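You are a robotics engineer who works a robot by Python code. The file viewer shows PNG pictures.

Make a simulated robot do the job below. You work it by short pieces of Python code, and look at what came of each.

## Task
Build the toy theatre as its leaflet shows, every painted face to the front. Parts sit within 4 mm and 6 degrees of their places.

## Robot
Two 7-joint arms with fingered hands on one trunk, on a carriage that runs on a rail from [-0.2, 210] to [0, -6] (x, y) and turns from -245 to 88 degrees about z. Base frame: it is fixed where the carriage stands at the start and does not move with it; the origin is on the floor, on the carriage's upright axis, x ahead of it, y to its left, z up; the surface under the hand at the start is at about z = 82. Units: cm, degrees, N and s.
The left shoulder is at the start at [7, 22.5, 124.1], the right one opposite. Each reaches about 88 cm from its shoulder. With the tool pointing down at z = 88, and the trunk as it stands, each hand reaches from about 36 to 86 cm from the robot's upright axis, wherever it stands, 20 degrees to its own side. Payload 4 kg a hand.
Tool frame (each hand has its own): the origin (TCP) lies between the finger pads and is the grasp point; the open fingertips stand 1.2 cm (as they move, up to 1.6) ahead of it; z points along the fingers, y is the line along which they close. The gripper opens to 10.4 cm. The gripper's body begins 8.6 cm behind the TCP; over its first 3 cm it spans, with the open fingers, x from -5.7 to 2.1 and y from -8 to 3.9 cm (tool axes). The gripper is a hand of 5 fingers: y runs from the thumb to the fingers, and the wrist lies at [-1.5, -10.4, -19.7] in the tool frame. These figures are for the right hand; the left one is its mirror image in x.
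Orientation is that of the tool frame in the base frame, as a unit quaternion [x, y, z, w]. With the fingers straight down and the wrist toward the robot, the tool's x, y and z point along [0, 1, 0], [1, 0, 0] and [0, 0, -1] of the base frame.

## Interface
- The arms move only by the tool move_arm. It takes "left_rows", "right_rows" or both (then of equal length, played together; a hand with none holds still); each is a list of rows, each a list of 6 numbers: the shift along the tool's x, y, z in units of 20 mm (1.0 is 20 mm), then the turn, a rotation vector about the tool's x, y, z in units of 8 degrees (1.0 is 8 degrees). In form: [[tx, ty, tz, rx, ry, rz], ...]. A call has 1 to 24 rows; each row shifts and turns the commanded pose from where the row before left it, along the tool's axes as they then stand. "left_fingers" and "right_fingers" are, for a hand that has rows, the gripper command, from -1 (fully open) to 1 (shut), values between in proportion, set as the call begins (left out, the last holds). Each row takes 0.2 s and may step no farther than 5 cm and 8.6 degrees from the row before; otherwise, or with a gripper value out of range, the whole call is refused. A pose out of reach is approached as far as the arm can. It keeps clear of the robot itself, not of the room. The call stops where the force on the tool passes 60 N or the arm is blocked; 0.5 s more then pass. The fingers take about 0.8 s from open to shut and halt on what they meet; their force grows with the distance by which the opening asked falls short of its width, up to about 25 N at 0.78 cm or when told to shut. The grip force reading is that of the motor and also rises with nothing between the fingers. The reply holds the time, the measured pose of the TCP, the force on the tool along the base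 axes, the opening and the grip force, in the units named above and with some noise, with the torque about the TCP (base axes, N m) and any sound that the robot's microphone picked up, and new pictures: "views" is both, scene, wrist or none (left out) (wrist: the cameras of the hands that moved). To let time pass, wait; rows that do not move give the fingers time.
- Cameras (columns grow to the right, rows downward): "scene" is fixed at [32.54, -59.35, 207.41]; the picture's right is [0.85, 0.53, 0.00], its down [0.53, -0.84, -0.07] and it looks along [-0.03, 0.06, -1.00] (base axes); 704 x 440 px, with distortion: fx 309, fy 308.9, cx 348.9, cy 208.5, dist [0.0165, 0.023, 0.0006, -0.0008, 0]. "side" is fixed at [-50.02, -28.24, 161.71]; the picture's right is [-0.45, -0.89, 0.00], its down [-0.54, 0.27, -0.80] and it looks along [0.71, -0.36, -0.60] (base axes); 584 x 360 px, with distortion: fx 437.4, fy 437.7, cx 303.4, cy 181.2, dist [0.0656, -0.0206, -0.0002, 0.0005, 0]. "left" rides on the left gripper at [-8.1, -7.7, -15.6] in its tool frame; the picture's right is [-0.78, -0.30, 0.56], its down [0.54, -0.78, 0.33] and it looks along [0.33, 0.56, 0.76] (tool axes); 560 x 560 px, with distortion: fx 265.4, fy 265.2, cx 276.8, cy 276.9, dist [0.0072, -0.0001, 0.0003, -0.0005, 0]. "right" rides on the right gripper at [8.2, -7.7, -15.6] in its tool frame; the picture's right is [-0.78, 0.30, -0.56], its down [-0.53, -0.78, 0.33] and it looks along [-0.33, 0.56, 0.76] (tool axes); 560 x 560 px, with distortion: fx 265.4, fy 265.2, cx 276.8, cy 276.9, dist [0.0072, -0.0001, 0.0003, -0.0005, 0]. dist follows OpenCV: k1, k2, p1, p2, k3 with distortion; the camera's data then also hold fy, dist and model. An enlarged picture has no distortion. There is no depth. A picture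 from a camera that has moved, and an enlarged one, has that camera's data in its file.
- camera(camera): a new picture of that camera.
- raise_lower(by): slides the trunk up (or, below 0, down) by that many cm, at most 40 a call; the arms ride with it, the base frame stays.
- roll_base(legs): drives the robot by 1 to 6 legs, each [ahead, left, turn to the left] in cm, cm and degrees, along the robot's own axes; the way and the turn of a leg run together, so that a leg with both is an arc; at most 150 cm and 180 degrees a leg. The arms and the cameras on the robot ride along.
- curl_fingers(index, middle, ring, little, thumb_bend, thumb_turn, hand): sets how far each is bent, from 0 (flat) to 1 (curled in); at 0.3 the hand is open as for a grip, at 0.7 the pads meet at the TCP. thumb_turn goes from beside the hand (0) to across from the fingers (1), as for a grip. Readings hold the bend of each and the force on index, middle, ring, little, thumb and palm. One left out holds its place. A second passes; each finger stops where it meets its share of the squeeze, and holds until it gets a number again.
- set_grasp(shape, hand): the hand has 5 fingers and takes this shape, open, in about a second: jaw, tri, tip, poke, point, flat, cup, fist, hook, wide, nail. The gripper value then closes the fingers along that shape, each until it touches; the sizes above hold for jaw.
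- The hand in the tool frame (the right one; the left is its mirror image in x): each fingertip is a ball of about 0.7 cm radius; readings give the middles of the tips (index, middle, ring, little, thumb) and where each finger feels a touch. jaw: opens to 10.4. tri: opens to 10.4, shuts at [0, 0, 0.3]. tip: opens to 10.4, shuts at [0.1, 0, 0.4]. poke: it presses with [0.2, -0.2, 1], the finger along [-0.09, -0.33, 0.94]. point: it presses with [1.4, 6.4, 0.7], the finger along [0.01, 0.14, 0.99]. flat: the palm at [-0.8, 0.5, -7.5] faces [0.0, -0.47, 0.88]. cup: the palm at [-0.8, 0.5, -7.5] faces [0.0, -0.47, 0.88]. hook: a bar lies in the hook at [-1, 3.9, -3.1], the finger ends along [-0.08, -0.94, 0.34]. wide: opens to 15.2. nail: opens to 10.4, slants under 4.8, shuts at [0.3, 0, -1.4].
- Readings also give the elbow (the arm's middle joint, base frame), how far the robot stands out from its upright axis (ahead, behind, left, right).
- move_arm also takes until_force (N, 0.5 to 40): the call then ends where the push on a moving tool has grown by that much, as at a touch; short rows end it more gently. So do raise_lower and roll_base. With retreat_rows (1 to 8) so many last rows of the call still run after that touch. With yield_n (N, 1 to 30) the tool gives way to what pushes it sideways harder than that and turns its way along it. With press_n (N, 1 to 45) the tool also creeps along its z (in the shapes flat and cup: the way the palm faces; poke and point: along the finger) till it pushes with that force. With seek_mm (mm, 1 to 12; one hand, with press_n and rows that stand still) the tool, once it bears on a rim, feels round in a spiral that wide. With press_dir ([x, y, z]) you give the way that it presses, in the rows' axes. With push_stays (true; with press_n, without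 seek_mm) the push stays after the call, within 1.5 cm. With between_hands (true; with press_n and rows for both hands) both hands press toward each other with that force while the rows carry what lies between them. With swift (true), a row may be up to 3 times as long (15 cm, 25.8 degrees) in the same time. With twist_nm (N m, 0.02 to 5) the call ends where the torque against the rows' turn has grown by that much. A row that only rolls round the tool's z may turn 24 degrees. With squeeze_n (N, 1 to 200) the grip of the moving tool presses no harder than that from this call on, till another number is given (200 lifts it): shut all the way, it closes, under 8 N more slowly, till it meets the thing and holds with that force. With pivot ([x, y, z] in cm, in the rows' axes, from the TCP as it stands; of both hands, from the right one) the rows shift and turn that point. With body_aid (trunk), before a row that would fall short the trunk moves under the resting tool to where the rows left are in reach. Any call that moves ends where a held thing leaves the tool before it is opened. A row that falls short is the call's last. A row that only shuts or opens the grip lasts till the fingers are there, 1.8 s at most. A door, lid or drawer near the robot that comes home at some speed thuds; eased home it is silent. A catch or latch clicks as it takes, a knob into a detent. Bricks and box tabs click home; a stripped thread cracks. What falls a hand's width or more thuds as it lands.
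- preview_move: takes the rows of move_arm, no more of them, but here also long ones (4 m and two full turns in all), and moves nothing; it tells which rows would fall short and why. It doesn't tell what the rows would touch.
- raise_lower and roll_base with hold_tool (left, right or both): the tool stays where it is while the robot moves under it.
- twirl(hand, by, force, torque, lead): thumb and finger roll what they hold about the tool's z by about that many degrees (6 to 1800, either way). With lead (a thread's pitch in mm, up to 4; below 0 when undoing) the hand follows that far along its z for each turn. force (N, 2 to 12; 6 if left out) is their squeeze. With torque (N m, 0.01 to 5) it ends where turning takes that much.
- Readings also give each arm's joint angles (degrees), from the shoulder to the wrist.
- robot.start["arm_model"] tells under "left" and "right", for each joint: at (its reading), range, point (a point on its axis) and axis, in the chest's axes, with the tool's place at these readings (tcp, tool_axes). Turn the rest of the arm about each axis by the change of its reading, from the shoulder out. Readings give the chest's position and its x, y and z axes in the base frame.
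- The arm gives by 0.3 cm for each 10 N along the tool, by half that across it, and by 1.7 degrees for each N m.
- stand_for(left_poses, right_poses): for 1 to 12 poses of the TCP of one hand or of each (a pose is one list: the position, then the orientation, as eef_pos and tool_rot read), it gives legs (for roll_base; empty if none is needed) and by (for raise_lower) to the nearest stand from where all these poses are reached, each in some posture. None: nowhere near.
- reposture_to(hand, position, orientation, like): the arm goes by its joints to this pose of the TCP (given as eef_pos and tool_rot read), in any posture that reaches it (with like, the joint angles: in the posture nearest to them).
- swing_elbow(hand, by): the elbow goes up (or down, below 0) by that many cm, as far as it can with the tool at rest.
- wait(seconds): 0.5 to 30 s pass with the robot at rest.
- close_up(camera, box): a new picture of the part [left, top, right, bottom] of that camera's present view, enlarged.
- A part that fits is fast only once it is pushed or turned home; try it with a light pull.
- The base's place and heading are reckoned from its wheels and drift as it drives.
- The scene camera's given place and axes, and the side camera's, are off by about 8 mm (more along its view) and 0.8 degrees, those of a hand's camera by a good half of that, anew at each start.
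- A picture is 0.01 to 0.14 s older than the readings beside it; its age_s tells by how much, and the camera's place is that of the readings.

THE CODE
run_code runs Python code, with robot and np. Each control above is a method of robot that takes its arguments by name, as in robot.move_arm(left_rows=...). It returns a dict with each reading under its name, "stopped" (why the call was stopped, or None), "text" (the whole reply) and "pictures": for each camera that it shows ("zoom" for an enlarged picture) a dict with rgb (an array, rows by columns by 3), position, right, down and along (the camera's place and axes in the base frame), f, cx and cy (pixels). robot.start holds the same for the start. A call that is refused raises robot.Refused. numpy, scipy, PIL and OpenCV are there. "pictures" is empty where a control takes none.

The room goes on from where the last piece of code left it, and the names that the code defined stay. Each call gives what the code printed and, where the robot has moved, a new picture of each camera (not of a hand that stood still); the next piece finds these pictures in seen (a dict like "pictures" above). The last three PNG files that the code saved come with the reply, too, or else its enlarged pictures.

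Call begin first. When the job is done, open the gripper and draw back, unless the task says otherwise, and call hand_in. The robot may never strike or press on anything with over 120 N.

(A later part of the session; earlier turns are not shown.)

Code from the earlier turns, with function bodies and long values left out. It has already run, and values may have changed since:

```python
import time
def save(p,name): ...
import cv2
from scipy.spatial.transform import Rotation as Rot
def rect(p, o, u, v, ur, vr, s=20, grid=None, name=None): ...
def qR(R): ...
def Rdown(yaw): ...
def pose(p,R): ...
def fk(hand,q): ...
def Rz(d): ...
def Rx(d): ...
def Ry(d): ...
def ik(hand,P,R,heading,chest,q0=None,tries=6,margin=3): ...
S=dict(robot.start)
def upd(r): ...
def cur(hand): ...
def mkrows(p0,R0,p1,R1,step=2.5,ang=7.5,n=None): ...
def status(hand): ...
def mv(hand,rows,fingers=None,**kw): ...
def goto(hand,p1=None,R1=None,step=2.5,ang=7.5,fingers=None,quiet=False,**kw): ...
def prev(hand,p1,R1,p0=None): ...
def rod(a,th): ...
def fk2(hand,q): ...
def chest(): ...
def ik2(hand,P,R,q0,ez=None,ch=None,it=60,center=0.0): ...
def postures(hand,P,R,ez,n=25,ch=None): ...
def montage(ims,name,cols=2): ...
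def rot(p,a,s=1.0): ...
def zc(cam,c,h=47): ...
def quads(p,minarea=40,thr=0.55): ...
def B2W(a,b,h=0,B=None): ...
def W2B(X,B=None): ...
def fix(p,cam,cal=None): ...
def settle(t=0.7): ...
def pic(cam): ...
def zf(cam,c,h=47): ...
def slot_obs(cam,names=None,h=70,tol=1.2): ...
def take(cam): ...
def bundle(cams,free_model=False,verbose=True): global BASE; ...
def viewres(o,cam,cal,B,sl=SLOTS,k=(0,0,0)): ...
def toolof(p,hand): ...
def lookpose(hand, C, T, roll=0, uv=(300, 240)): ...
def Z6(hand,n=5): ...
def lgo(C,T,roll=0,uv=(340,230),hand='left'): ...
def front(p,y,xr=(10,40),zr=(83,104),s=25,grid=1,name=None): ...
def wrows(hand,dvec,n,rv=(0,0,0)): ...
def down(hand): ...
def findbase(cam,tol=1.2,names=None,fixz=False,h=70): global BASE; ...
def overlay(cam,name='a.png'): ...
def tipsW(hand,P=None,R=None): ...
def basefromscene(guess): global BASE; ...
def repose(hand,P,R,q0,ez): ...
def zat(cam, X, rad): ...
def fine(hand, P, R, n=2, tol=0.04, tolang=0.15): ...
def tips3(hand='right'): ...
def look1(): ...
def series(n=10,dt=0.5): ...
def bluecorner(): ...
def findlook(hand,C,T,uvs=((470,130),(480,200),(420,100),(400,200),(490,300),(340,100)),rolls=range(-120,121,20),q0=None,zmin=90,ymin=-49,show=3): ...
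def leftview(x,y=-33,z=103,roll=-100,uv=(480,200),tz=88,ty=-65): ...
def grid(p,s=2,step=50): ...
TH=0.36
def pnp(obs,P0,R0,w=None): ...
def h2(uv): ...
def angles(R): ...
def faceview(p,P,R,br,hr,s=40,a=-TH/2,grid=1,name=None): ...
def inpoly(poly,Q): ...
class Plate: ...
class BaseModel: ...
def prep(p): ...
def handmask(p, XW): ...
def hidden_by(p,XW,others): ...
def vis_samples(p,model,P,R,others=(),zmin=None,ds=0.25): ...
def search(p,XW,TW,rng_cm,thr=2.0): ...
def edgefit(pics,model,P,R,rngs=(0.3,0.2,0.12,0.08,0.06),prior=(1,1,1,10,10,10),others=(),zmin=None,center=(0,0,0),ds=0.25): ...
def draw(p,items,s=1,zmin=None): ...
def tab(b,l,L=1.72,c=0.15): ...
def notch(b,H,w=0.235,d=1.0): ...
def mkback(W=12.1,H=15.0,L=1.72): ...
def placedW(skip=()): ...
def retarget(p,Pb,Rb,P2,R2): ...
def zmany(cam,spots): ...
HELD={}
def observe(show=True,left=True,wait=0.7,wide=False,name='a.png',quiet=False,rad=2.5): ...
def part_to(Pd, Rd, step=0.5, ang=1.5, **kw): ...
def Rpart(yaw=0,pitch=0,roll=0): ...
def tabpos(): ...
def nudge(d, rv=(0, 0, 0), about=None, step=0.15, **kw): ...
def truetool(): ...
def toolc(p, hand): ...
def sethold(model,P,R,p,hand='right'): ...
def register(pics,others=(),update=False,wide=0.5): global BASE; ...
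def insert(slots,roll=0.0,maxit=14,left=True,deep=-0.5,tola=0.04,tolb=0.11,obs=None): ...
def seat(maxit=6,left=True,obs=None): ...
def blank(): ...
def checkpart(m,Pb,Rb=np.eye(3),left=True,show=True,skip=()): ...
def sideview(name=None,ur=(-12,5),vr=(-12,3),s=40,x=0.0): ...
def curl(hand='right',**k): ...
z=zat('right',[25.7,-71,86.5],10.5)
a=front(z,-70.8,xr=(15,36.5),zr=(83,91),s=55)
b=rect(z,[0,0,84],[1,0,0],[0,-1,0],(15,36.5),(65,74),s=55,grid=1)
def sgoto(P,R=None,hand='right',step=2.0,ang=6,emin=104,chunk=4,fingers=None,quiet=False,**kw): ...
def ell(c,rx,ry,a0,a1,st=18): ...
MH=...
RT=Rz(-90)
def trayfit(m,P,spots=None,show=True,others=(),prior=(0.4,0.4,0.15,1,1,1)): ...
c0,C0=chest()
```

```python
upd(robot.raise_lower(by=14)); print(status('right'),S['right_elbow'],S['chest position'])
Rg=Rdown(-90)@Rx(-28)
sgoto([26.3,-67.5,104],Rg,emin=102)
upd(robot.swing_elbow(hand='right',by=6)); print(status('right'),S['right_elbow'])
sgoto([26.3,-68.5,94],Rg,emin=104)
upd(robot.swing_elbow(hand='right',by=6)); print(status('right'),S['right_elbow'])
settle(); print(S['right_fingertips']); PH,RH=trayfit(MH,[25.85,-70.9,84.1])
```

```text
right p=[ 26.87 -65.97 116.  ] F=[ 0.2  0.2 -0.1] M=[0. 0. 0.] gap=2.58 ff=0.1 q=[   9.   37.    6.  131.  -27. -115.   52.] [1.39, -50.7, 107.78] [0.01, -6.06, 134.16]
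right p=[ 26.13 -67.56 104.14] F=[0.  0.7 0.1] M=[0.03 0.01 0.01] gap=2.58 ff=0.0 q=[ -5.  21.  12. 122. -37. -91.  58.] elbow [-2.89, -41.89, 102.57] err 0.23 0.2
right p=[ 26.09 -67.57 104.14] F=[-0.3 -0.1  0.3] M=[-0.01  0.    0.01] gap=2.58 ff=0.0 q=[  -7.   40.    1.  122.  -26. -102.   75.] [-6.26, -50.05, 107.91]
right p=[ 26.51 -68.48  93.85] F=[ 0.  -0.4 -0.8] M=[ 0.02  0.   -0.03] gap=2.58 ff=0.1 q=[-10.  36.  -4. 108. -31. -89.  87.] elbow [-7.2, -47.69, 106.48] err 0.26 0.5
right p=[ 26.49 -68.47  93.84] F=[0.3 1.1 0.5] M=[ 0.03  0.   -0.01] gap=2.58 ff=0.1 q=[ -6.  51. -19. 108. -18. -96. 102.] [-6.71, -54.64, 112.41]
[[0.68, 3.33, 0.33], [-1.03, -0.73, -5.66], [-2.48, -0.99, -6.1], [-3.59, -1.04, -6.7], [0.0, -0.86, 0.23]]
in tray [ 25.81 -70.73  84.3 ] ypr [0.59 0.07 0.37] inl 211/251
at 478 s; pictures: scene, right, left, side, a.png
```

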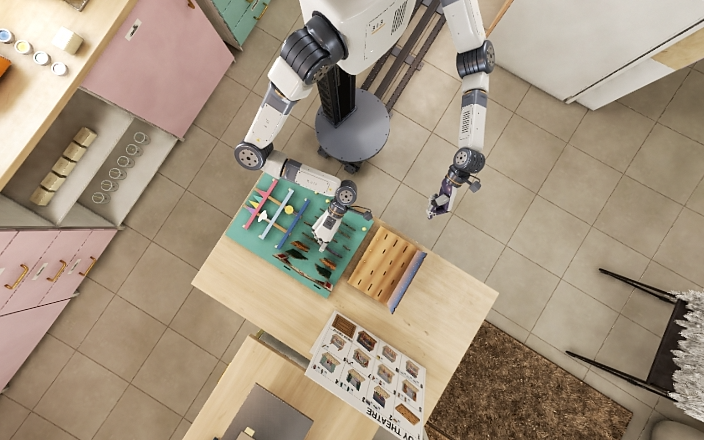

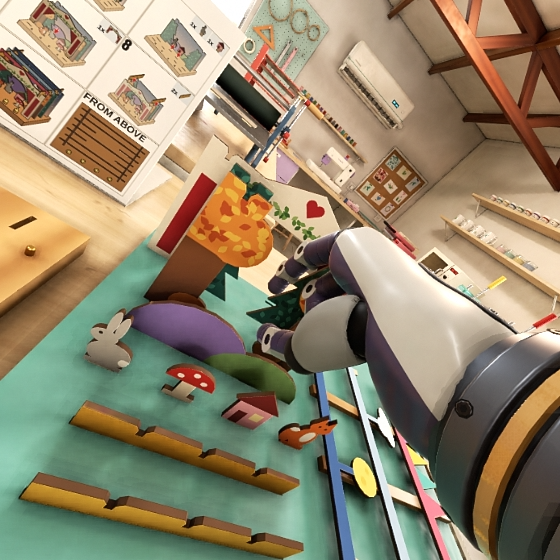

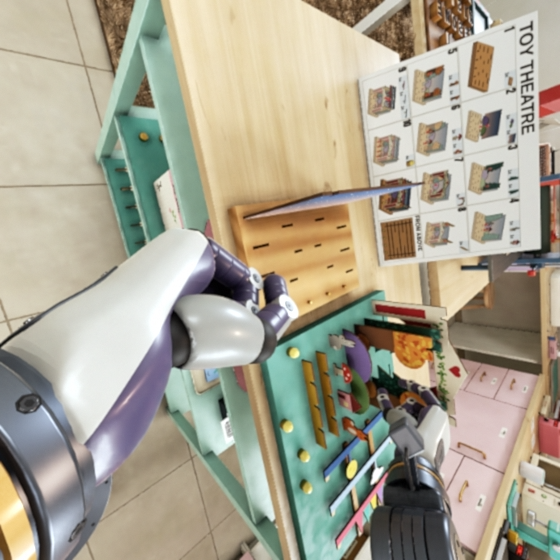

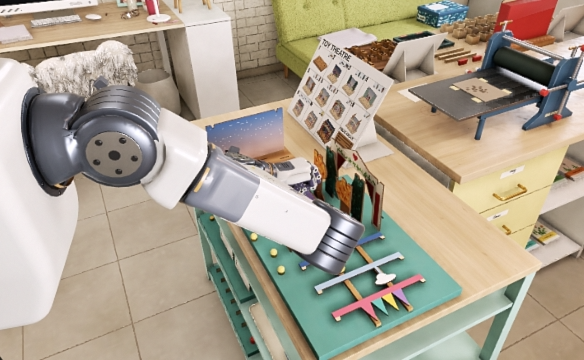

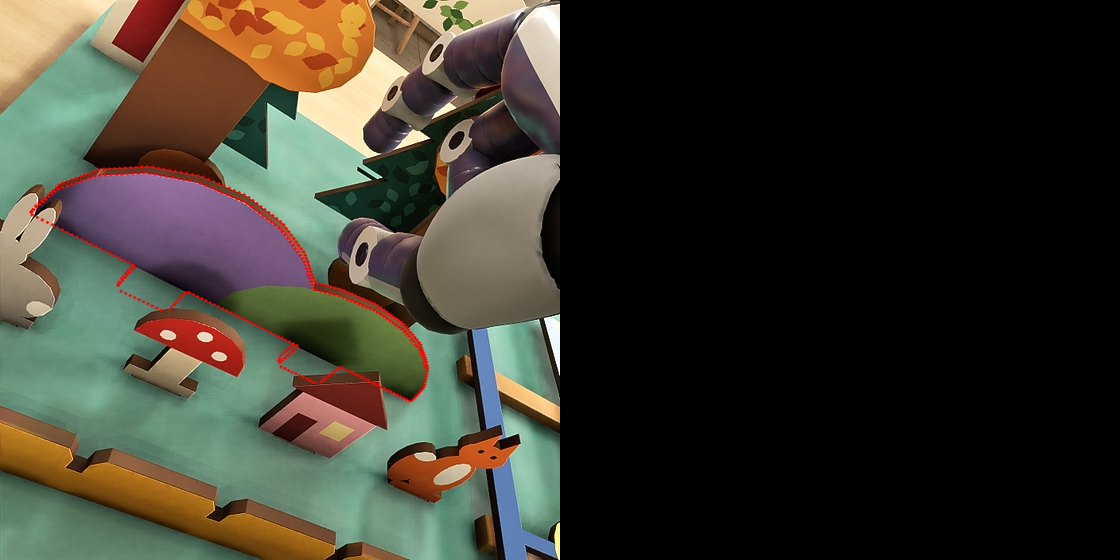

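```python
curl(thumb_bend=0.78); curl(thumb_bend=0.78)
pc=np.array([0.42,1.47,0.0])
G=PH+RH@[0,0.62,3.75]; Pg=G-Rg@pc; print(Pg)
sgoto(Pg+[0,0.35,3],Rg,step=1)
settle(); PH,RH=trayfit(MH,PH,show=False); G=PH+RH@[0,0.62,3.75]; Pg=G-Rg@pc
sgoto(Pg+[0,0.35,0],Rg,step=0.4,chunk=24,until_force=2); settle()
PH,RH=trayfit(MH,PH,show=False)
def tipsP():
    return (HELD['Pt']+np.array(S[HELD['hand']+'_fingertips'])@HELD['Rt'].T-HELD['P'])@HELD['Rw']
print(tipsP(),S['right_finger forces'])
save(zat('right',G,4),'a.png')
```

```text
{'thumb_bend': 0.78} -> [0.68 3.33 0.33] [-1.03 -0.73 -5.66] [ 0.33  0.62 -0.25] [0.5, 1.0, 1.0, 1.0, 0.78, 1.0] [0.1, 0.1, 0.0, 0.1, 0.0, 0.0] 
{'thumb_bend': 0.78} -> [0.68 3.33 0.33] [-1.03 -0.73 -5.66] [ 0.33  0.62 -0.25] [0.5, 1.0, 1.0, 1.0, 0.78, 1.0] [0.1, 0.0, 0.0, 0.0, 0.1, 0.0] 
[ 25.98 -69.43  87.37]
right p=[ 25.8  -69.06  90.45] F=[ 0.7 -0.1  0. ] M=[ 0.01  0.   -0.03] gap=1.20 ff=0.1 q=[ -6.  49. -20. 102. -21. -92. 104.] elbow [-6.53, -53.77, 111.18] err 0.20 0.5
in tray [ 26.04 -70.85  84.4 ] ypr [ 0.84 -0.49  0.48] inl 146/178
right p=[ 26.23 -69.19  87.52] F=[ 0.4 -0.5  0.7] M=[ 0.    0.01 -0.03] gap=1.20 ff=0.0 q=[ -4.  46. -23.  97. -23. -89. 107.] elbow [-5.4, -52.99, 110.0] err 0.06 0.4
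in tray [ 25.94 -70.72  84.49] ypr [ 0.31 -0.93 -0.01] inl 100/141
[[ 1.63  1.04  4.32]
 [-4.73 -0.64  7.79]
 [-5.17 -2.09  8.05]
 [-5.5  -3.2   8.55]
 [-1.05  0.72  3.59]] [0.0, 0.0, 0.0, 0.0, 0.0, 0.0]
at 485 s; pictures: scene, right, side, a.png
```

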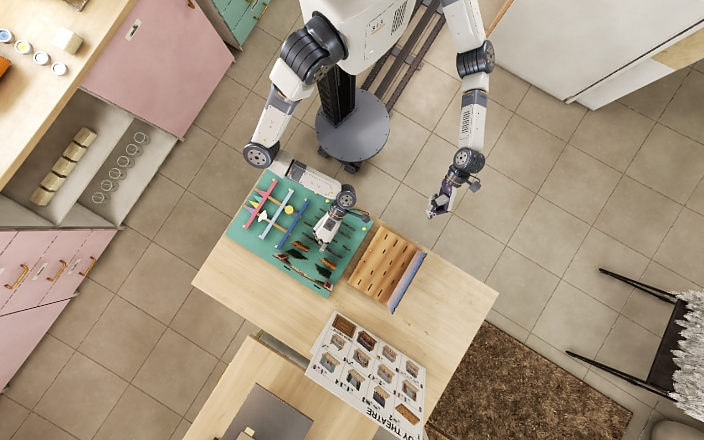

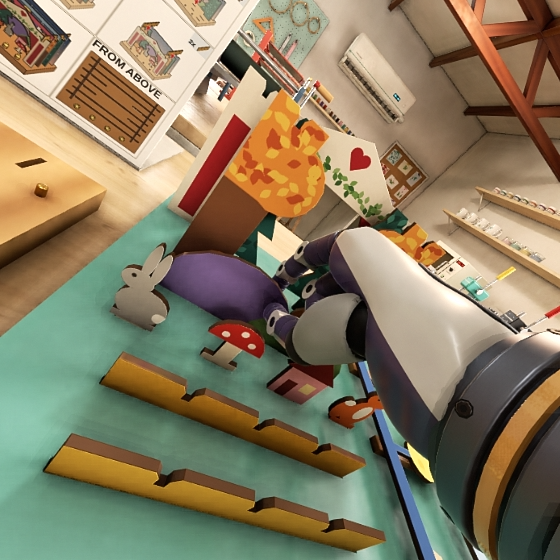

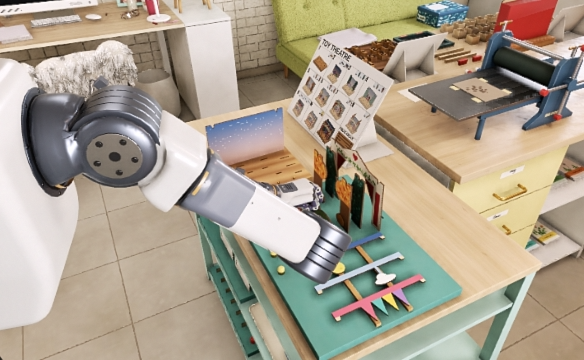

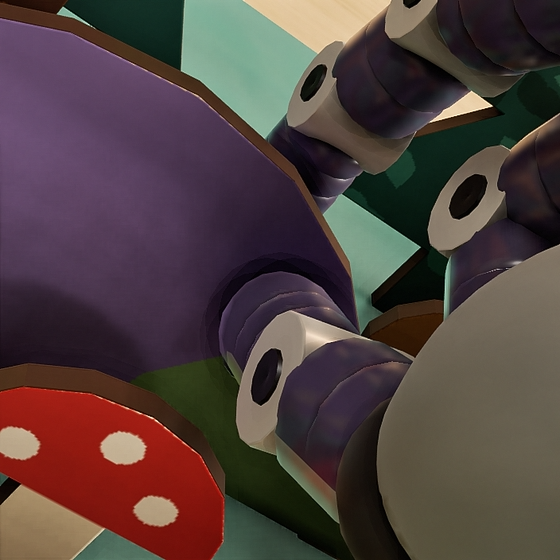

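```python
mv('right',[[0]*6],squeeze_n=8)
curl(thumb_bend=0.8); curl(index=0.58); curl(index=0.68); settle(1); print(tips3())
PH,RH=trayfit(MH,PH,show=False); print(tipsP()[[0,4]])
mv('right',wrows('right',[0,0,0.7],4),until_force=5); settle(1); print(tips3(),status('right'))
def track(show=True,others=(),zmin=None,spots=None,wide=False,prior=(0.3,0.3,0.3,6,6,6)):
    m=HELD['model']; hand=HELD['hand']; Pt,Rt=toolc(pic(hand),hand); P=Pt+Rt@HELD['t']; R=Rt@HELD['R']
    mid=P+R@np.r_[0,(m.poly.max(0)+m.poly.min(0))/2]; size=np.linalg.norm(m.poly.max(0)-m.poly.min(0))/2
    pr=zmany(hand,spots or [(mid,size+1.5)]); ctr=R.T@(Pt-P); best=None
    starts=[np.zeros(3)]+[s*np.eye(3)[i]*k for k in (3,6,10) for i in range(3) for s in (1,-1)]
    if wide: starts+=[np.array([r_,p_,y_]) for r_ in (0,-4,4,-8,8) for p_ in (0,-4,4,-8,8) for y_ in (0,-4,4,-8,8,-12,12)]
    for v in starts:
        R1=R@Rot.from_rotvec(np.radians(v)).as_matrix(); o=edgefit(pr,m,P+R@ctr-R1@ctr,R1,rngs=(0.4,0.25,0.15,0.1,0.07),prior=prior,others=others,zmin=zmin,center=ctr)
        if best is None or o[2]['inl']>best[2]['inl']: best=o
        if o[2]['inl']>0.85*o[2]['ntot'] and o[2]['inl']>=best[2]['inl']: break
    P,R,info=best; sethold(m,P,R,pr[0],hand); HELD['info']=info
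    print('part',P,'ypr(tray)',Rot.from_matrix(RT.T@R).as_euler('ZYX',degrees=True),'inl %d/%d'%(info['inl'],info['ntot']))
    if show: montage([draw(p,[(m,P,R,(255,0,0))]) for p in pr],'a.png')
    return P,R
track(zmin=84.5); print(tipsP()[[0,4]])
```

```text
{'thumb_bend': 0.8} -> [0.68 3.33 0.33] [-1.04 -0.72 -5.83] [ 0.44  1.1  -0.49] [0.5, 1.0, 1.0, 1.0, 0.79, 1.0] [0.1, 0.1, 0.1, 0.0, 0.0, 0.0] 
{'index': 0.58} -> [0.65 2.42 0.42] [-1.04 -0.72 -5.83] [ 0.44  1.1  -0.49] [0.57, 1.0, 1.0, 1.0, 0.79, 1.0] [2.1, 0.1, 0.1, 0.1, 0.6, 0.1] 
{'index': 0.68} -> [0.79 2.43 0.49] [-1.04 -0.72 -5.83] [ 0.42  0.97 -0.36] [0.56, 1.0, 1.0, 1.0, 0.79, 1.0] [1.3, 0.1, 0.0, 0.0, 0.4, 0.0] 
idx [1.04 2.42 0.55] mid [-1.1  -0.74 -5.69] th [ 0.27  0.97 -0.4 ] f [2.1 0.  1.1] gap 0.29
in tray [ 25.93 -70.15  84.5 ] ypr [ 0.06 -0.58  0.05] inl 71/93
[[ 1.45  1.35  3.63]
 [-0.27  0.57  3.8 ]]
STOPPED: stopped in row 3 (right hand): the held thing left the tool; the commanded pose is now the measured one
idx [1.04 2.42 0.55] mid [-0.99 -0.68 -5.77] th [ 0.28  0.92 -0.42] f [1.5 0.1 0.6] gap 0.39 right p=[ 26.41 -69.35  87.54] F=[ 0.4 -1.   0.9] M=[ 0.03  0.01 -0.03] gap=0.39 ff=1.2 q=[ -4.  47. -23.  97. -23. -89. 107.]
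part [ 25.83 -70.62  84.5 ] ypr(tray) [-0.15 -3.82 -0.31] inl 82/110
[[ 1.3   1.42  3.66]
 [-0.46  0.65  3.92]]
at 491 s; pictures: scene, right, side, a.png
```

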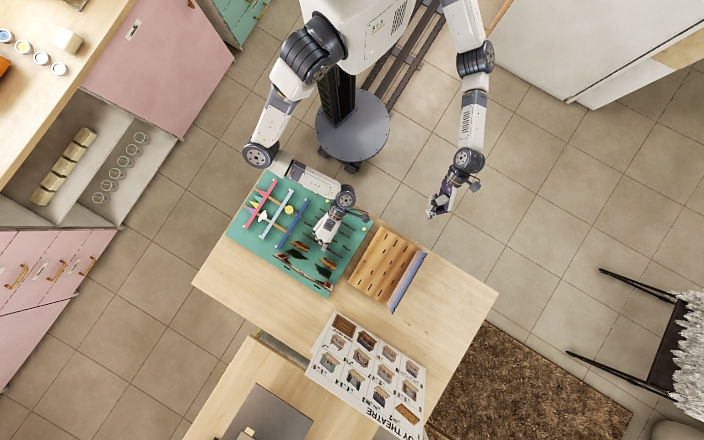

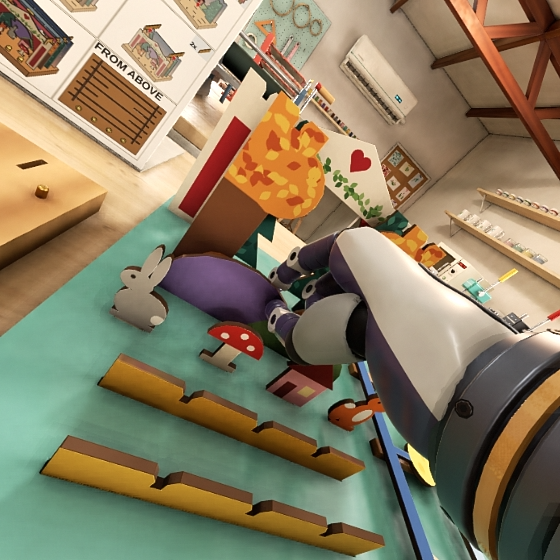

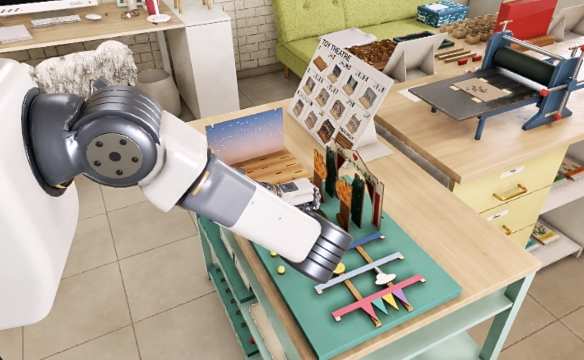

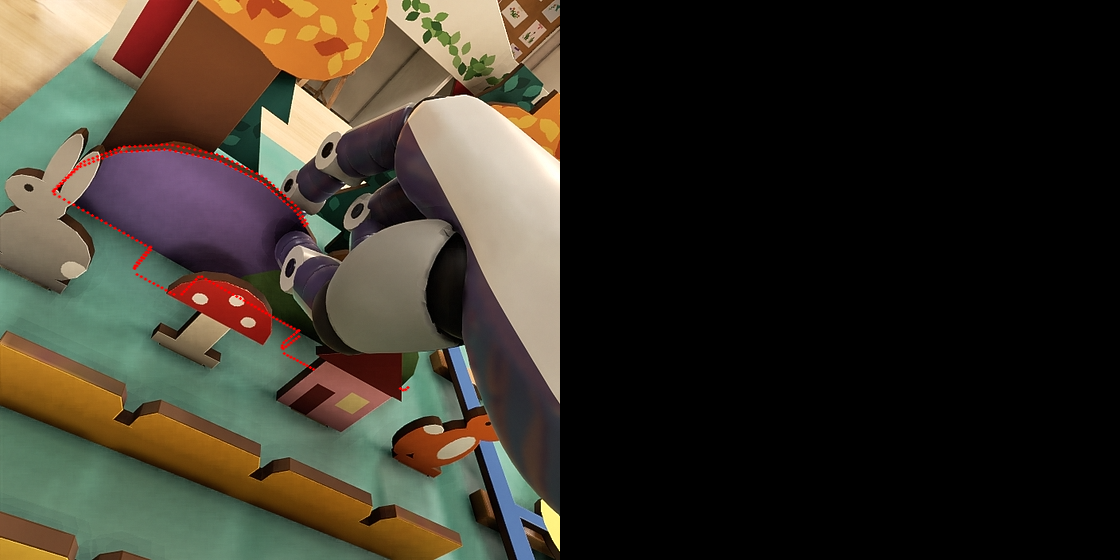

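```python
mv('right',[[0]*6],squeeze_n=26)
curl(index=0.66,thumb_bend=0.83); 
for i in range(4): settle(0.5); print(tips3())
save(zat('right',G,4),'a.png')
```

```text
{'index': 0.66, 'thumb_bend': 0.83} -> [0.67 2.43 0.57] [-1.01 -0.55 -5.84] [ 0.5   1.45 -0.83] [0.55, 1.0, 1.0, 1.0, 0.8, 1.0] [9.8, 0.0, 0.0, 0.0, 9.5, 0.0] 
idx [0.67 2.43 0.57] mid [-1.01 -0.55 -5.84] th [ 0.5   1.45 -0.83] f [9.8 0.  9.7] gap 0.22
idx [0.67 2.43 0.57] mid [-1.01 -0.55 -5.84] th [ 0.5   1.45 -0.83] f [9.6 0.  9.6] gap 0.22
idx [0.67 2.43 0.57] mid [-1.01 -0.55 -5.84] th [ 0.5   1.45 -0.83] f [9.7 0.  9.7] gap 0.22
idx [0.67 2.43 0.57] mid [-1.01 -0.55 -5.84] th [ 0.5   1.45 -0.83] f [9.7 0.  9.6] gap 0.22
at 495 s; pictures: scene, side, a.png
```

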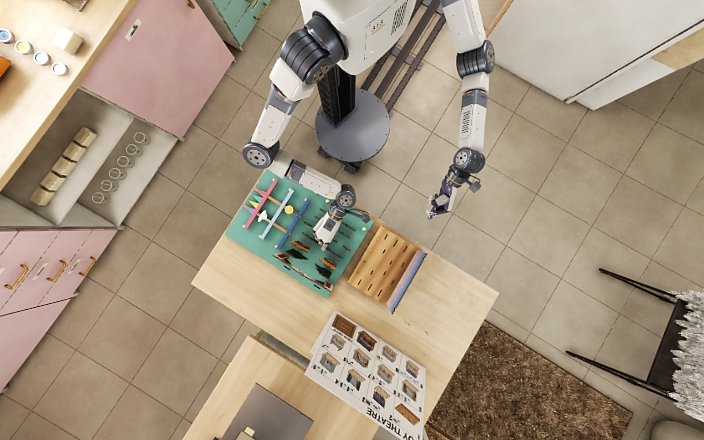

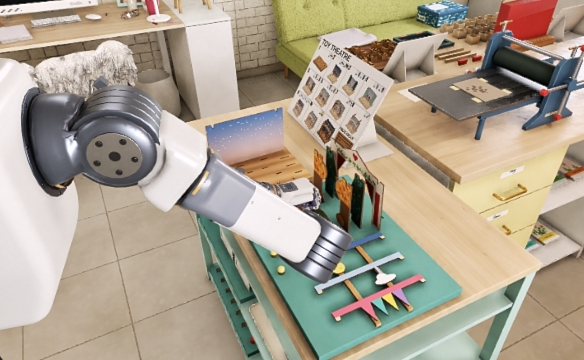

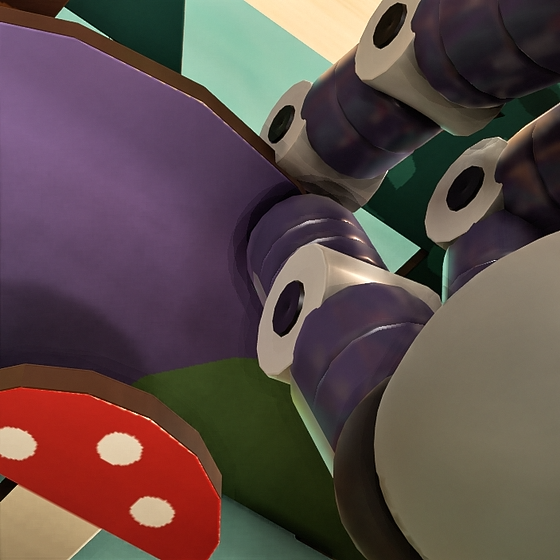

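```python
curl(index=0.5,thumb_bend=0.77); settle(0.5)
PH,RH=np.array([25.87,-70.75,84.35]),RT.copy()
PH,RH=trayfit(MH,PH,show=False,prior=(0.1,0.1,0.1,0.5,0.5,0.5))
Rg=Rdown(-90)@Rx(-22)
idx=np.array([0.67,2.43,0.57]); Pg=PH+RT@[0.85,0.7,2.65]-Rg@idx; print(Pg,cur('right')[0])
sgoto(Pg,Rg,step=0.3,ang=1.5,chunk=24,until_force=2); settle()
PH,RH=trayfit(MH,PH,show=False,prior=(0.1,0.1,0.1,0.5,0.5,0.5)); print(tipsP()[[0,4]],S['right_finger forces'])
curl(index=0.55,thumb_bend=0.79)
curl(index=0.66,thumb_bend=0.83)
for i in range(2): settle(0.5); print(tips3())
save(zat('right',G,4),'a.png')
```

```text
{'index': 0.5, 'thumb_bend': 0.77} -> [0.57 3.42 0.43] [-0.98 -0.66 -5.84] [ 0.27  0.49 -0.22] [0.5, 1.0, 1.0, 1.0, 0.77, 1.0] [0.1, 0.0, 0.0, 0.0, 0.0, 0.1] 
in tray [ 25.84 -70.76  84.43] ypr [ 0.22 -0.44 -0.01] inl 101/139
[ 25.87 -69.14  86.69] [ 26.44 -69.27  87.64]
right p=[ 25.86 -69.1   86.71] F=[0.1 0.4 0.3] M=[-0.02 -0.01 -0.02] gap=1.35 ff=0.0 q=[ -6.  48. -20.  97. -16. -87. 105.] elbow [-5.86, -52.97, 110.38] err 0.05 0.4
in tray [ 25.86 -70.4   84.46] ypr [-0.13  0.05  0.03] inl 88/110
[[ 2.    0.43  2.92]
 [-0.96  0.13  2.42]] [0.0, 0.0, 0.0, 0.0, 0.0, 0.1]
{'index': 0.55, 'thumb_bend': 0.79} -> [0.61 2.67 0.4 ] [-0.98 -0.66 -5.84] [ 0.37  0.89 -0.42] [0.55, 1.0, 1.0, 1.0, 0.79, 1.0] [0.2, 0.1, 0.1, 0.1, 0.0, 0.0] 
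{'index': 0.66, 'thumb_bend': 0.83} -> [0.73 2.73 0.65] [-0.99 -0.56 -5.75] [ 0.34  1.27 -0.53] [0.52, 1.0, 1.0, 1.0, 0.76, 1.0] [11.6, 0.1, 0.0, 0.0, 12.1, 0.1] 
idx [0.73 2.73 0.65] mid [-0.99 -0.56 -5.75] th [ 0.42  1.35 -0.47] f [11.8  0.1 12.7] gap 0.30
idx [0.73 2.73 0.65] mid [-0.99 -0.56 -5.75] th [ 0.42  1.35 -0.47] f [11.7  0.  12.8] gap 0.30
at 502 s; pictures: scene, right, side, a.png
```

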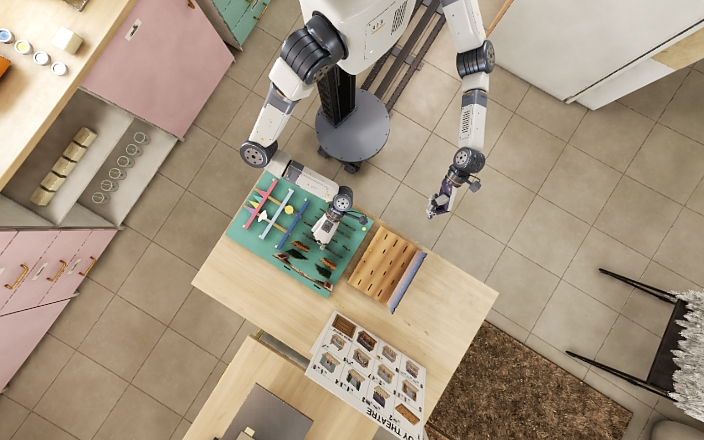

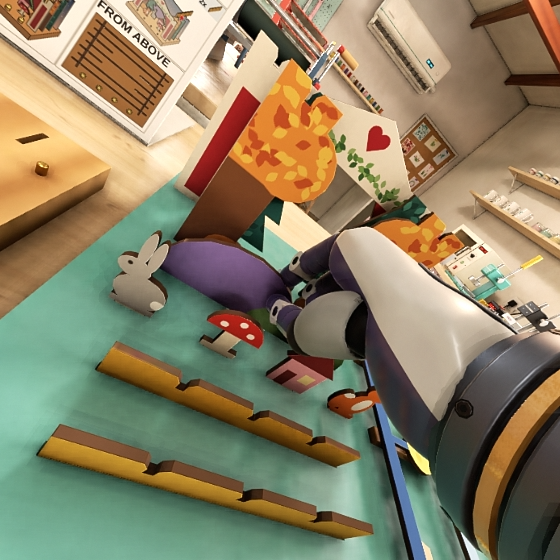

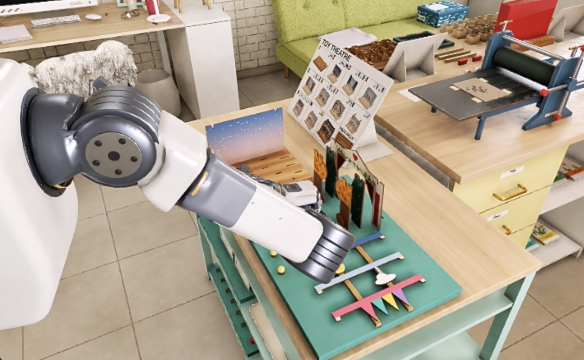

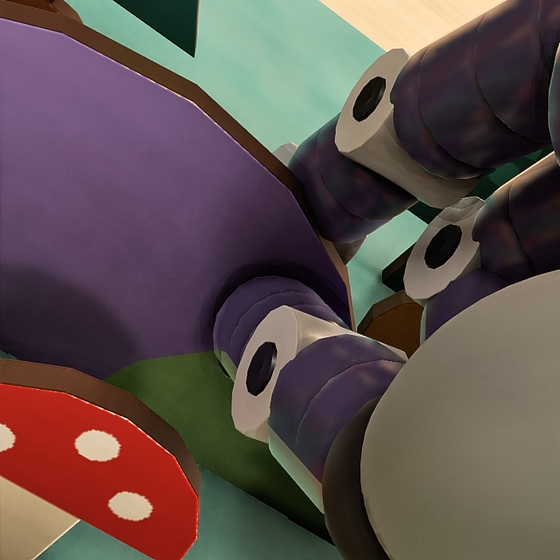

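```python
PH,RH=trayfit(MH,[25.85,-70.75,84.35],show=False,prior=(0.1,0.1,0.1,0.5,2,0.5))
for i in range(3):
    r=mv('right',wrows('right',[0,0,0.8],4),until_force=6); print(tips3(),status('right'))
    if r['stopped']: break
mv('right',wrows('right',[0,0,3.5],8)); settle(1); print(tips3())
track(wide=True); print(tipsP()[[0,4]]); settle(2); track(); print(tips3())
```

```text
in tray [ 26.12 -70.49  84.38] ypr [ 0.16 -0.04  1.24] inl 78/128
idx [0.61 2.61 0.64] mid [-0.99 -0.56 -5.75] th [ 0.35  1.13 -0.44] f [ 8.5  0.1 10.7] gap 0.21 right p=[ 25.74 -69.07  87.43] F=[-0.3  2.2 -1.3] M=[ 0.1   0.02 -0.04] gap=0.21 ff=9.4 q=[ -6.  48. -20.  99. -16. -88. 105.]
idx [0.61 2.61 0.64] mid [-0.99 -0.56 -5.75] th [ 0.35  1.13 -0.44] f [ 8.4  0.  10.7] gap 0.21 right p=[ 25.85 -69.11  88.39] F=[-0.1  1.7 -1.4] M=[ 0.1  -0.02  0.  ] gap=0.21 ff=9.4 q=[ -6.  49. -19. 100. -15. -88. 104.]
idx [0.72 2.42 0.68] mid [-1.01 -0.77 -5.66] th [ 0.5   1.1  -0.33] f [5.3 0.1 5.3] gap 0.16 right p=[ 25.76 -69.18  89.15] F=[-0.5 -0.2 -0.5] M=[-0.01  0.    0.04] gap=0.16 ff=5.2 q=[ -7.  49. -18. 102. -15. -89. 103.]
idx [0.69 2.28 0.68] mid [-0.98 -0.64 -5.8 ] th [ 0.4   1.08 -0.42] f [4.8 0.  4.8] gap 0.21
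part [ 26.   -71.09  90.01] ypr(tray) [10.79 -9.34 -0.03] inl 167/182
[[ 0.86  0.4   2.64]
 [-0.58  0.41  3.44]]
part [ 25.98 -71.14  89.94] ypr(tray) [10.71 -9.06 -0.1 ] inl 175/183
idx [0.69 2.28 0.68] mid [-0.98 -0.64 -5.8 ] th [ 0.4   1.08 -0.42] f [4.8 0.1 4.9] gap 0.21
at 511 s; pictures: scene, right, side, a.png
```

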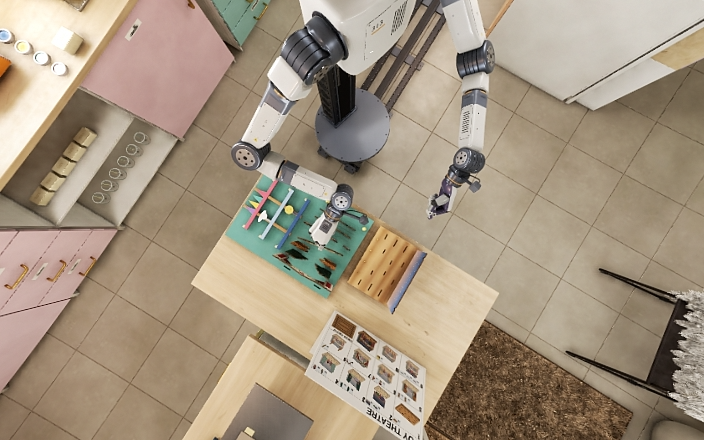

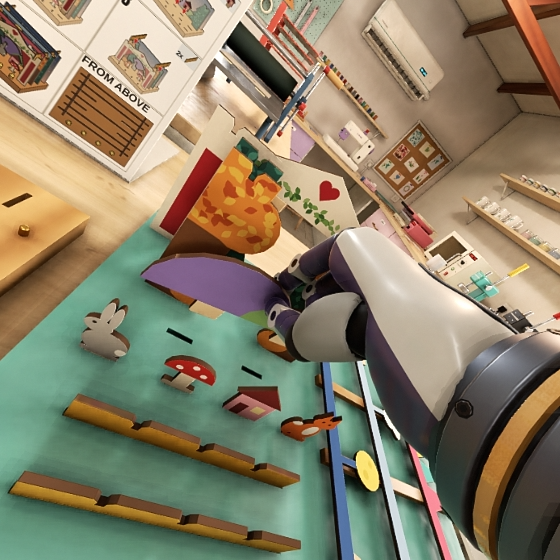

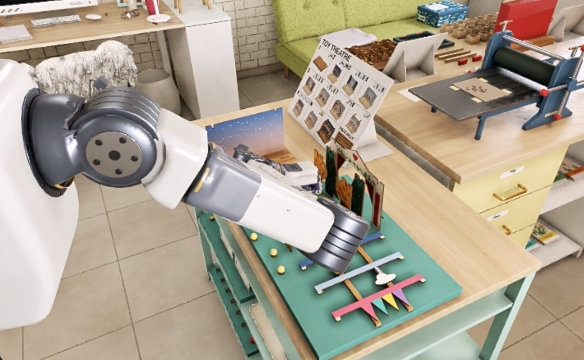

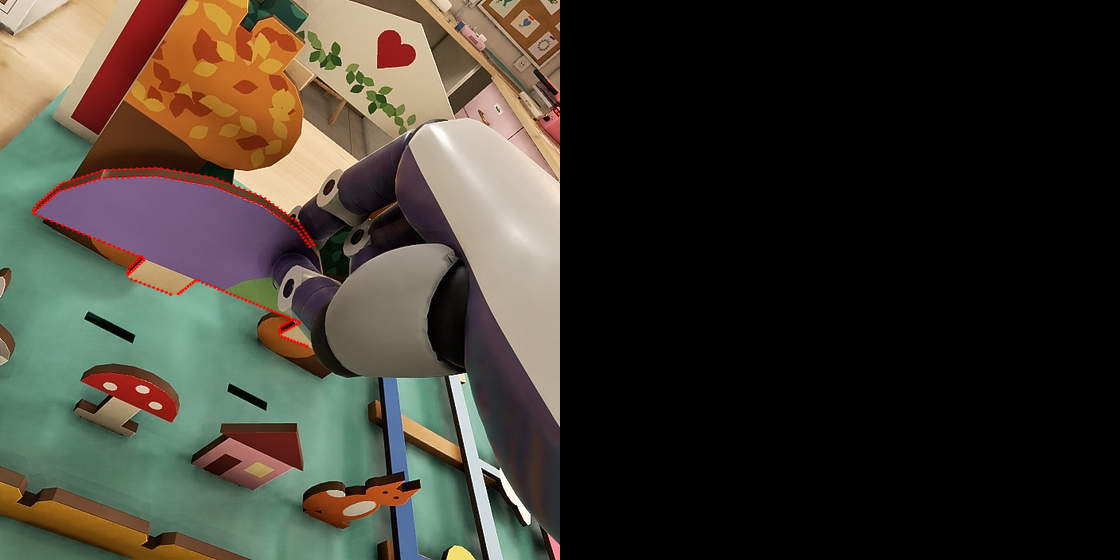

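```python
t=np.array(S['right_fingertips'])
KP={'idx tip':(t[0],.72),'idx dip':(t[0]+[0,0.65,-1.45],.8),'idx pip':([0.9,3.3,-3.5],.8),'kn idx':([1.2,3.3,-8.3],.8),'kn mid':([-1.1,3.3,-8.5],.8),'kn ring':([-3,2.8,-8.8],.8),'kn lit':([-4.9,2,-9.2],.8),'pip mid':([-1,2.7,-3.3],.8),'pip ring':([-2.8,2.4,-3.8],.8),'pip lit':([-4.5,1.9,-4.8],.8)}
for k,(v,r_) in KP.items():
    X=HELD['R'].T@(np.array(v)-HELD['t']); print(k,X,'outer %.2f'%(X[0]+r_))
sgoto(cur('right')[0]+[0,1.5,6],step=1); print(tips3())
blank()
```

```text
idx tip [0.8  0.44 2.7 ] outer 1.52
idx dip [1.1  0.43 4.26] outer 1.90
idx pip [0.89 0.77 7.  ] outer 1.69
kn idx [-0.12  1.42 11.66] outer 0.68
kn mid [-0.59 -0.83 11.92] outer 0.21
kn ring [-1.49 -2.58 12.16] outer -0.69
kn lit [-2.7  -4.28 12.42] outer -1.90
pip mid [ 0.01 -1.01  6.72] outer 0.81
pip ring [-0.73 -2.68  7.2 ] outer 0.07
pip lit [-1.75 -4.19  8.11] outer -0.95
right p=[ 25.76 -67.64  98.58] F=[0.7 0.  0.1] M=[-0.01 -0.01 -0.02] gap=0.27 ff=4.8 q=[  -7.   56.  -12.  117.   -7. -101.   98.] elbow [-7.15, -56.74, 114.85] err 0.09 0.0
idx [0.69 2.28 0.68] mid [-0.98 -0.64 -5.8 ] th [ 0.4   1.08 -0.42] f [4.8 0.  4.8] gap 0.27
at 513 s; pictures: scene, right, side, a.png
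```

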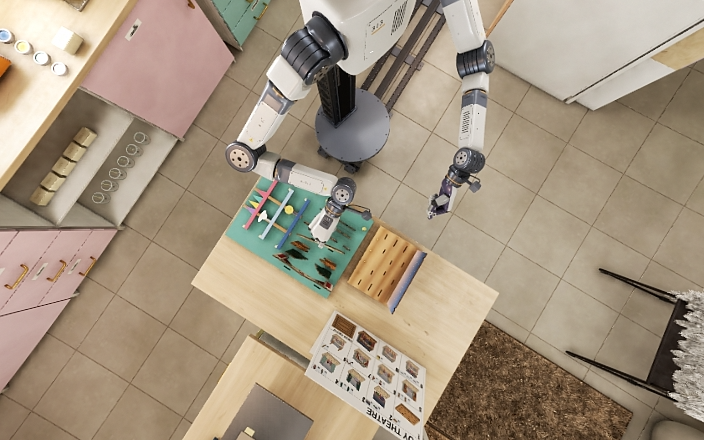

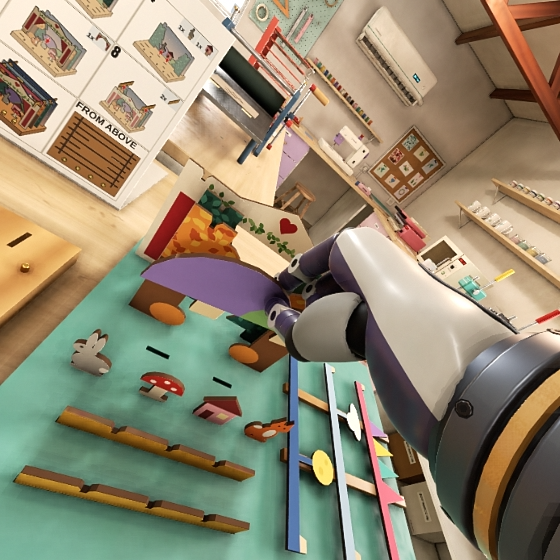

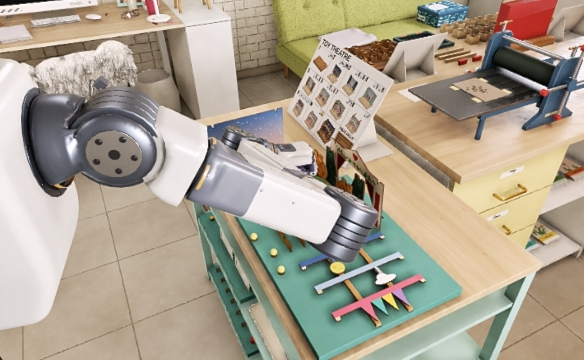

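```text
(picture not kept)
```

```python
def Rtool_for(Rp): return Rp@HELD['R'].T
def carry(Pp,Rp,**kw):
    Rt=Rp@HELD['R'].T; return sgoto(np.asarray(Pp,float)-Rt@HELD['t'],Rt,**kw)
PL,RL=cur('left'); goto('left',PL+[0,12,0],RL)
carry([36,-62,96],Rz(-75),step=1.5,ang=4); print(tips3())
carry([47,-62,95],Rz(-25),step=1.5,ang=4); print(tips3())
carry(B2W(0,0,9),Rpart(),step=1.5,ang=4); print(tips3())
upd(robot.raise_lower(by=-14,hold_tool='right')); print(status('right'),S['right_elbow'],S['chest position'],tips3())
leftview(56.2,-31,103,uv=(410,200))
P,R=observe(wide=True)
```

```text
left p=[ 49.77 -29.78 102.47] F=[0.1 0.7 0.2] M=[-0.02  0.03 -0.03] gap=9.61 ff=0.1 q=[ 42.  21. -56.  85.  74. -47.  79.] err 0.13 cm 0.2 deg
right p=[ 35.74 -60.3   99.01] F=[ 0.2 -0.3 -0.2] M=[ 0.01 -0.03  0.01] gap=0.27 ff=4.7 q=[  15.   43.  -24.  110.   -6. -109.   87.] elbow [3.11, -53.39, 109.87] err 0.16 0.2
idx [0.69 2.28 0.68] mid [-0.98 -0.64 -5.8 ] th [ 0.4   1.08 -0.42] f [4.8 0.  4.8] gap 0.27
right p=[ 45.51 -61.2   97.82] F=[ 0.1  0.1 -0.5] M=[-0.01  0.01  0.  ] gap=0.19 ff=5.0 q=[ 18.  54. -28. 102.  14. -60.  57.] elbow [1.49, -57.7, 114.98] err 0.12 0.3
idx [0.69 2.28 0.68] mid [-0.98 -0.64 -5.8 ] th [ 0.4   1.08 -0.42] f [4.7 0.1 4.8] gap 0.19
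right p=[ 51.15 -64.56  96.44] F=[-0.4  1.   0. ] M=[-0.04  0.01 -0.05] gap=0.20 ff=4.9 q=[ 33.  57. -42.  79.  53. -32.  12.] elbow [5.33, -59.58, 118.53] err 0.18 0.4
idx [0.69 2.28 0.68] mid [-0.98 -0.64 -5.8 ] th [ 0.54  1.11 -0.4 ] f [4.7 0.1 4.8] gap 0.20
right p=[ 51.16 -64.6   96.4 ] F=[ 0.6  0.4 -0.7] M=[ 0.    0.02 -0.03] gap=0.20 ff=5.1 q=[ 43.  64. -39.  90.  59. -48.  14.] [4.75, -61.63, 110.17] [-0.0, -6.01, 120.45] idx [0.69 2.28 0.68] mid [-0.98 -0.64 -5.8 ] th [ 0.54  1.11 -0.4 ] f [4.9 0.  4.9] gap 0.20
left p=[ 49.69 -41.59  88.24] F=[ 0.3 -0.3  0. ] M=[-0.02  0.01  0.02] gap=9.61 ff=0.1 q=[ 48.   2. -58.  65.  70. -45.  77.] err 0.20 cm 0.3 deg
base [ 52.69 -64.93  84.52   1.09] inl r 396/418 l 603/681 off [-0.07  0.11 -0.08]
part [0.11 0.13 8.95] ypr [-0.49 -0.19  0.32] inl 411/905 tabs [array([0.15, 4.14, 7.25]), array([ 0.08, -3.86,  7.21])] TCP in part [-1.67  0.22  2.88]
at 530 s; pictures: scene, right, left, side, a.png
```

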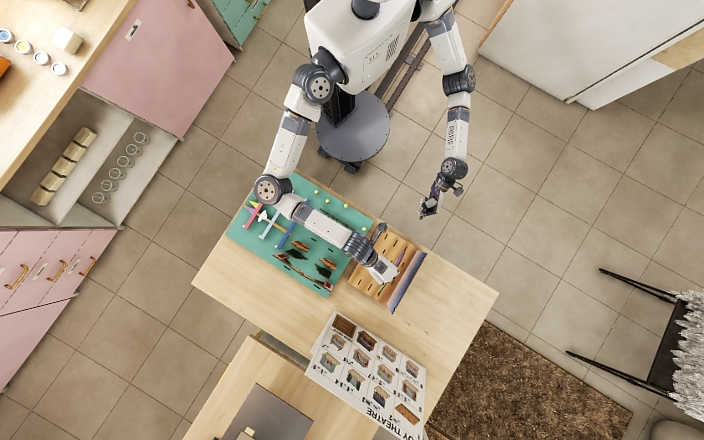

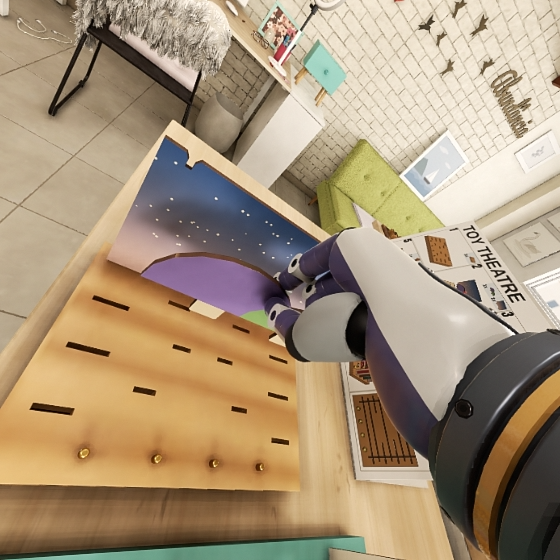

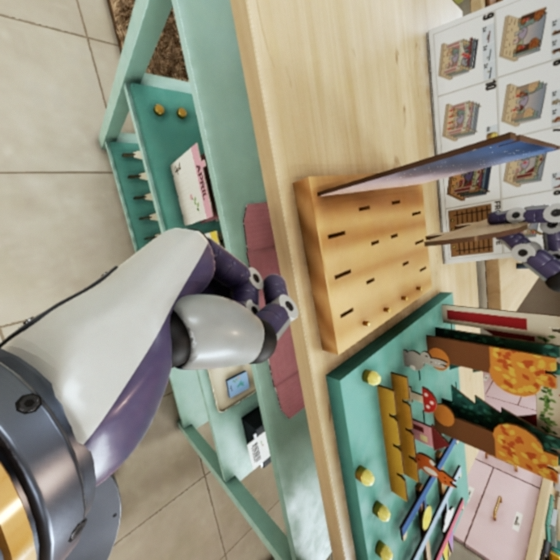

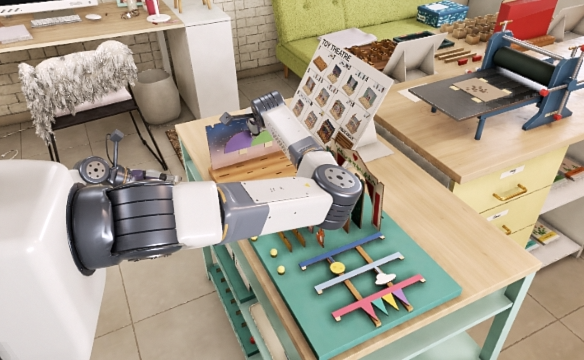

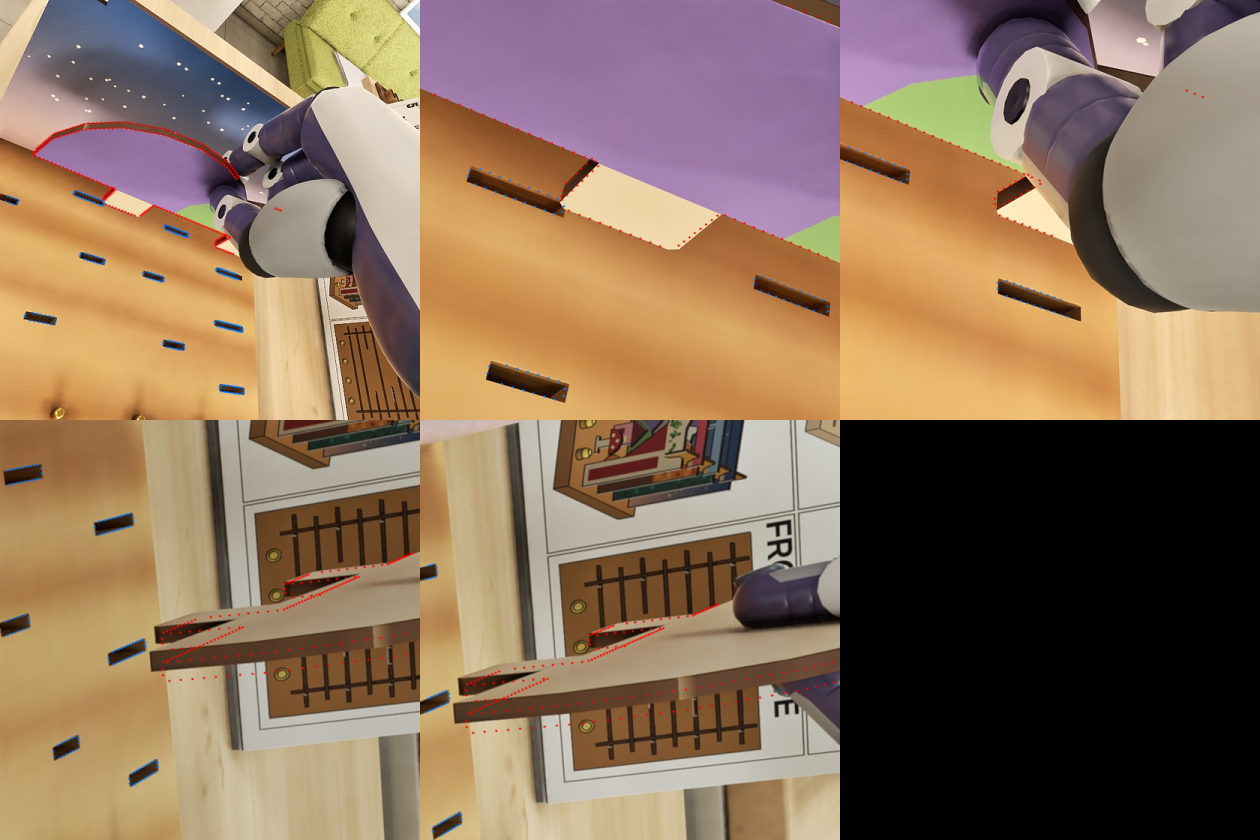

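```python
def multifit(pics,m,P,R,n=30,sp=(0.15,0.15,0.15),sr=(1.5,2,2),seed=0,others=None,zmin=None,center=(0,0,0)):
    rng=np.random.default_rng(seed); best=None; others=placedW() if others is None else others; c=np.array(center,float)
    for i in range(n):
        P0,R0=(P,R) if best is None or i%2 else best[:2]
        R1=R0@Rot.from_rotvec(np.radians(rng.normal(size=3)*sr*(i>0))).as_matrix(); P1=P0+R0@(c+rng.normal(size=3)*sp*(i>0))-R1@c
        o=edgefit(pics,m,P1,R1,rngs=(0.3,0.2,0.12,0.08),prior=(0.5,0.5,0.5,5,5,5),others=others,zmin=zmin,center=c)
        if best is None or o[2]['inl']>best[2]['inl']: best=o
        if best[2]['inl']>0.85*best[2]['ntot']: break
    return best
pics=HELD['pics']; t0=time.time()
P,R,info=multifit(pics,MH,HELD['P'],HELD['Rw']); print(W2B(P),angles(R),info,time.time()-t0)
pl=[p for p in pics if p['cam']=='left']; pr=[p for p in pics if p['cam']=='right']
def facedraw(p,m,P,R,br,hr,s=60,a=-TH/2):
    im=faceview(p,P,R,br,hr,s=s,a=a)
    for b,h in m.poly: cv2.circle(im,(int(round((br[1]-b)*s)),int(round((hr[1]-h)*s))),3,(0,255,255),1)
    return im
montage([facedraw(pr[0],MH,P,R,(-10,10),(-2.5,6.5)),np.hstack([draw(pl[0],[(MH,P,R,(255,0,0))]),draw(pl[-1],[(MH,P,R,(255,0,0))])])],'a.png',cols=1)
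```

```text
[0.2  0.08 8.82] [-1.27 -0.09 -0.84] {'n': 869, 'ntot': 904, 'inl': 723, 'rms': 0.014, 'sd': array([0.  , 0.01, 0.01, 0.08, 0.07, 0.03])} 15.668537855148315
at 530 s; pictures: a.png
```

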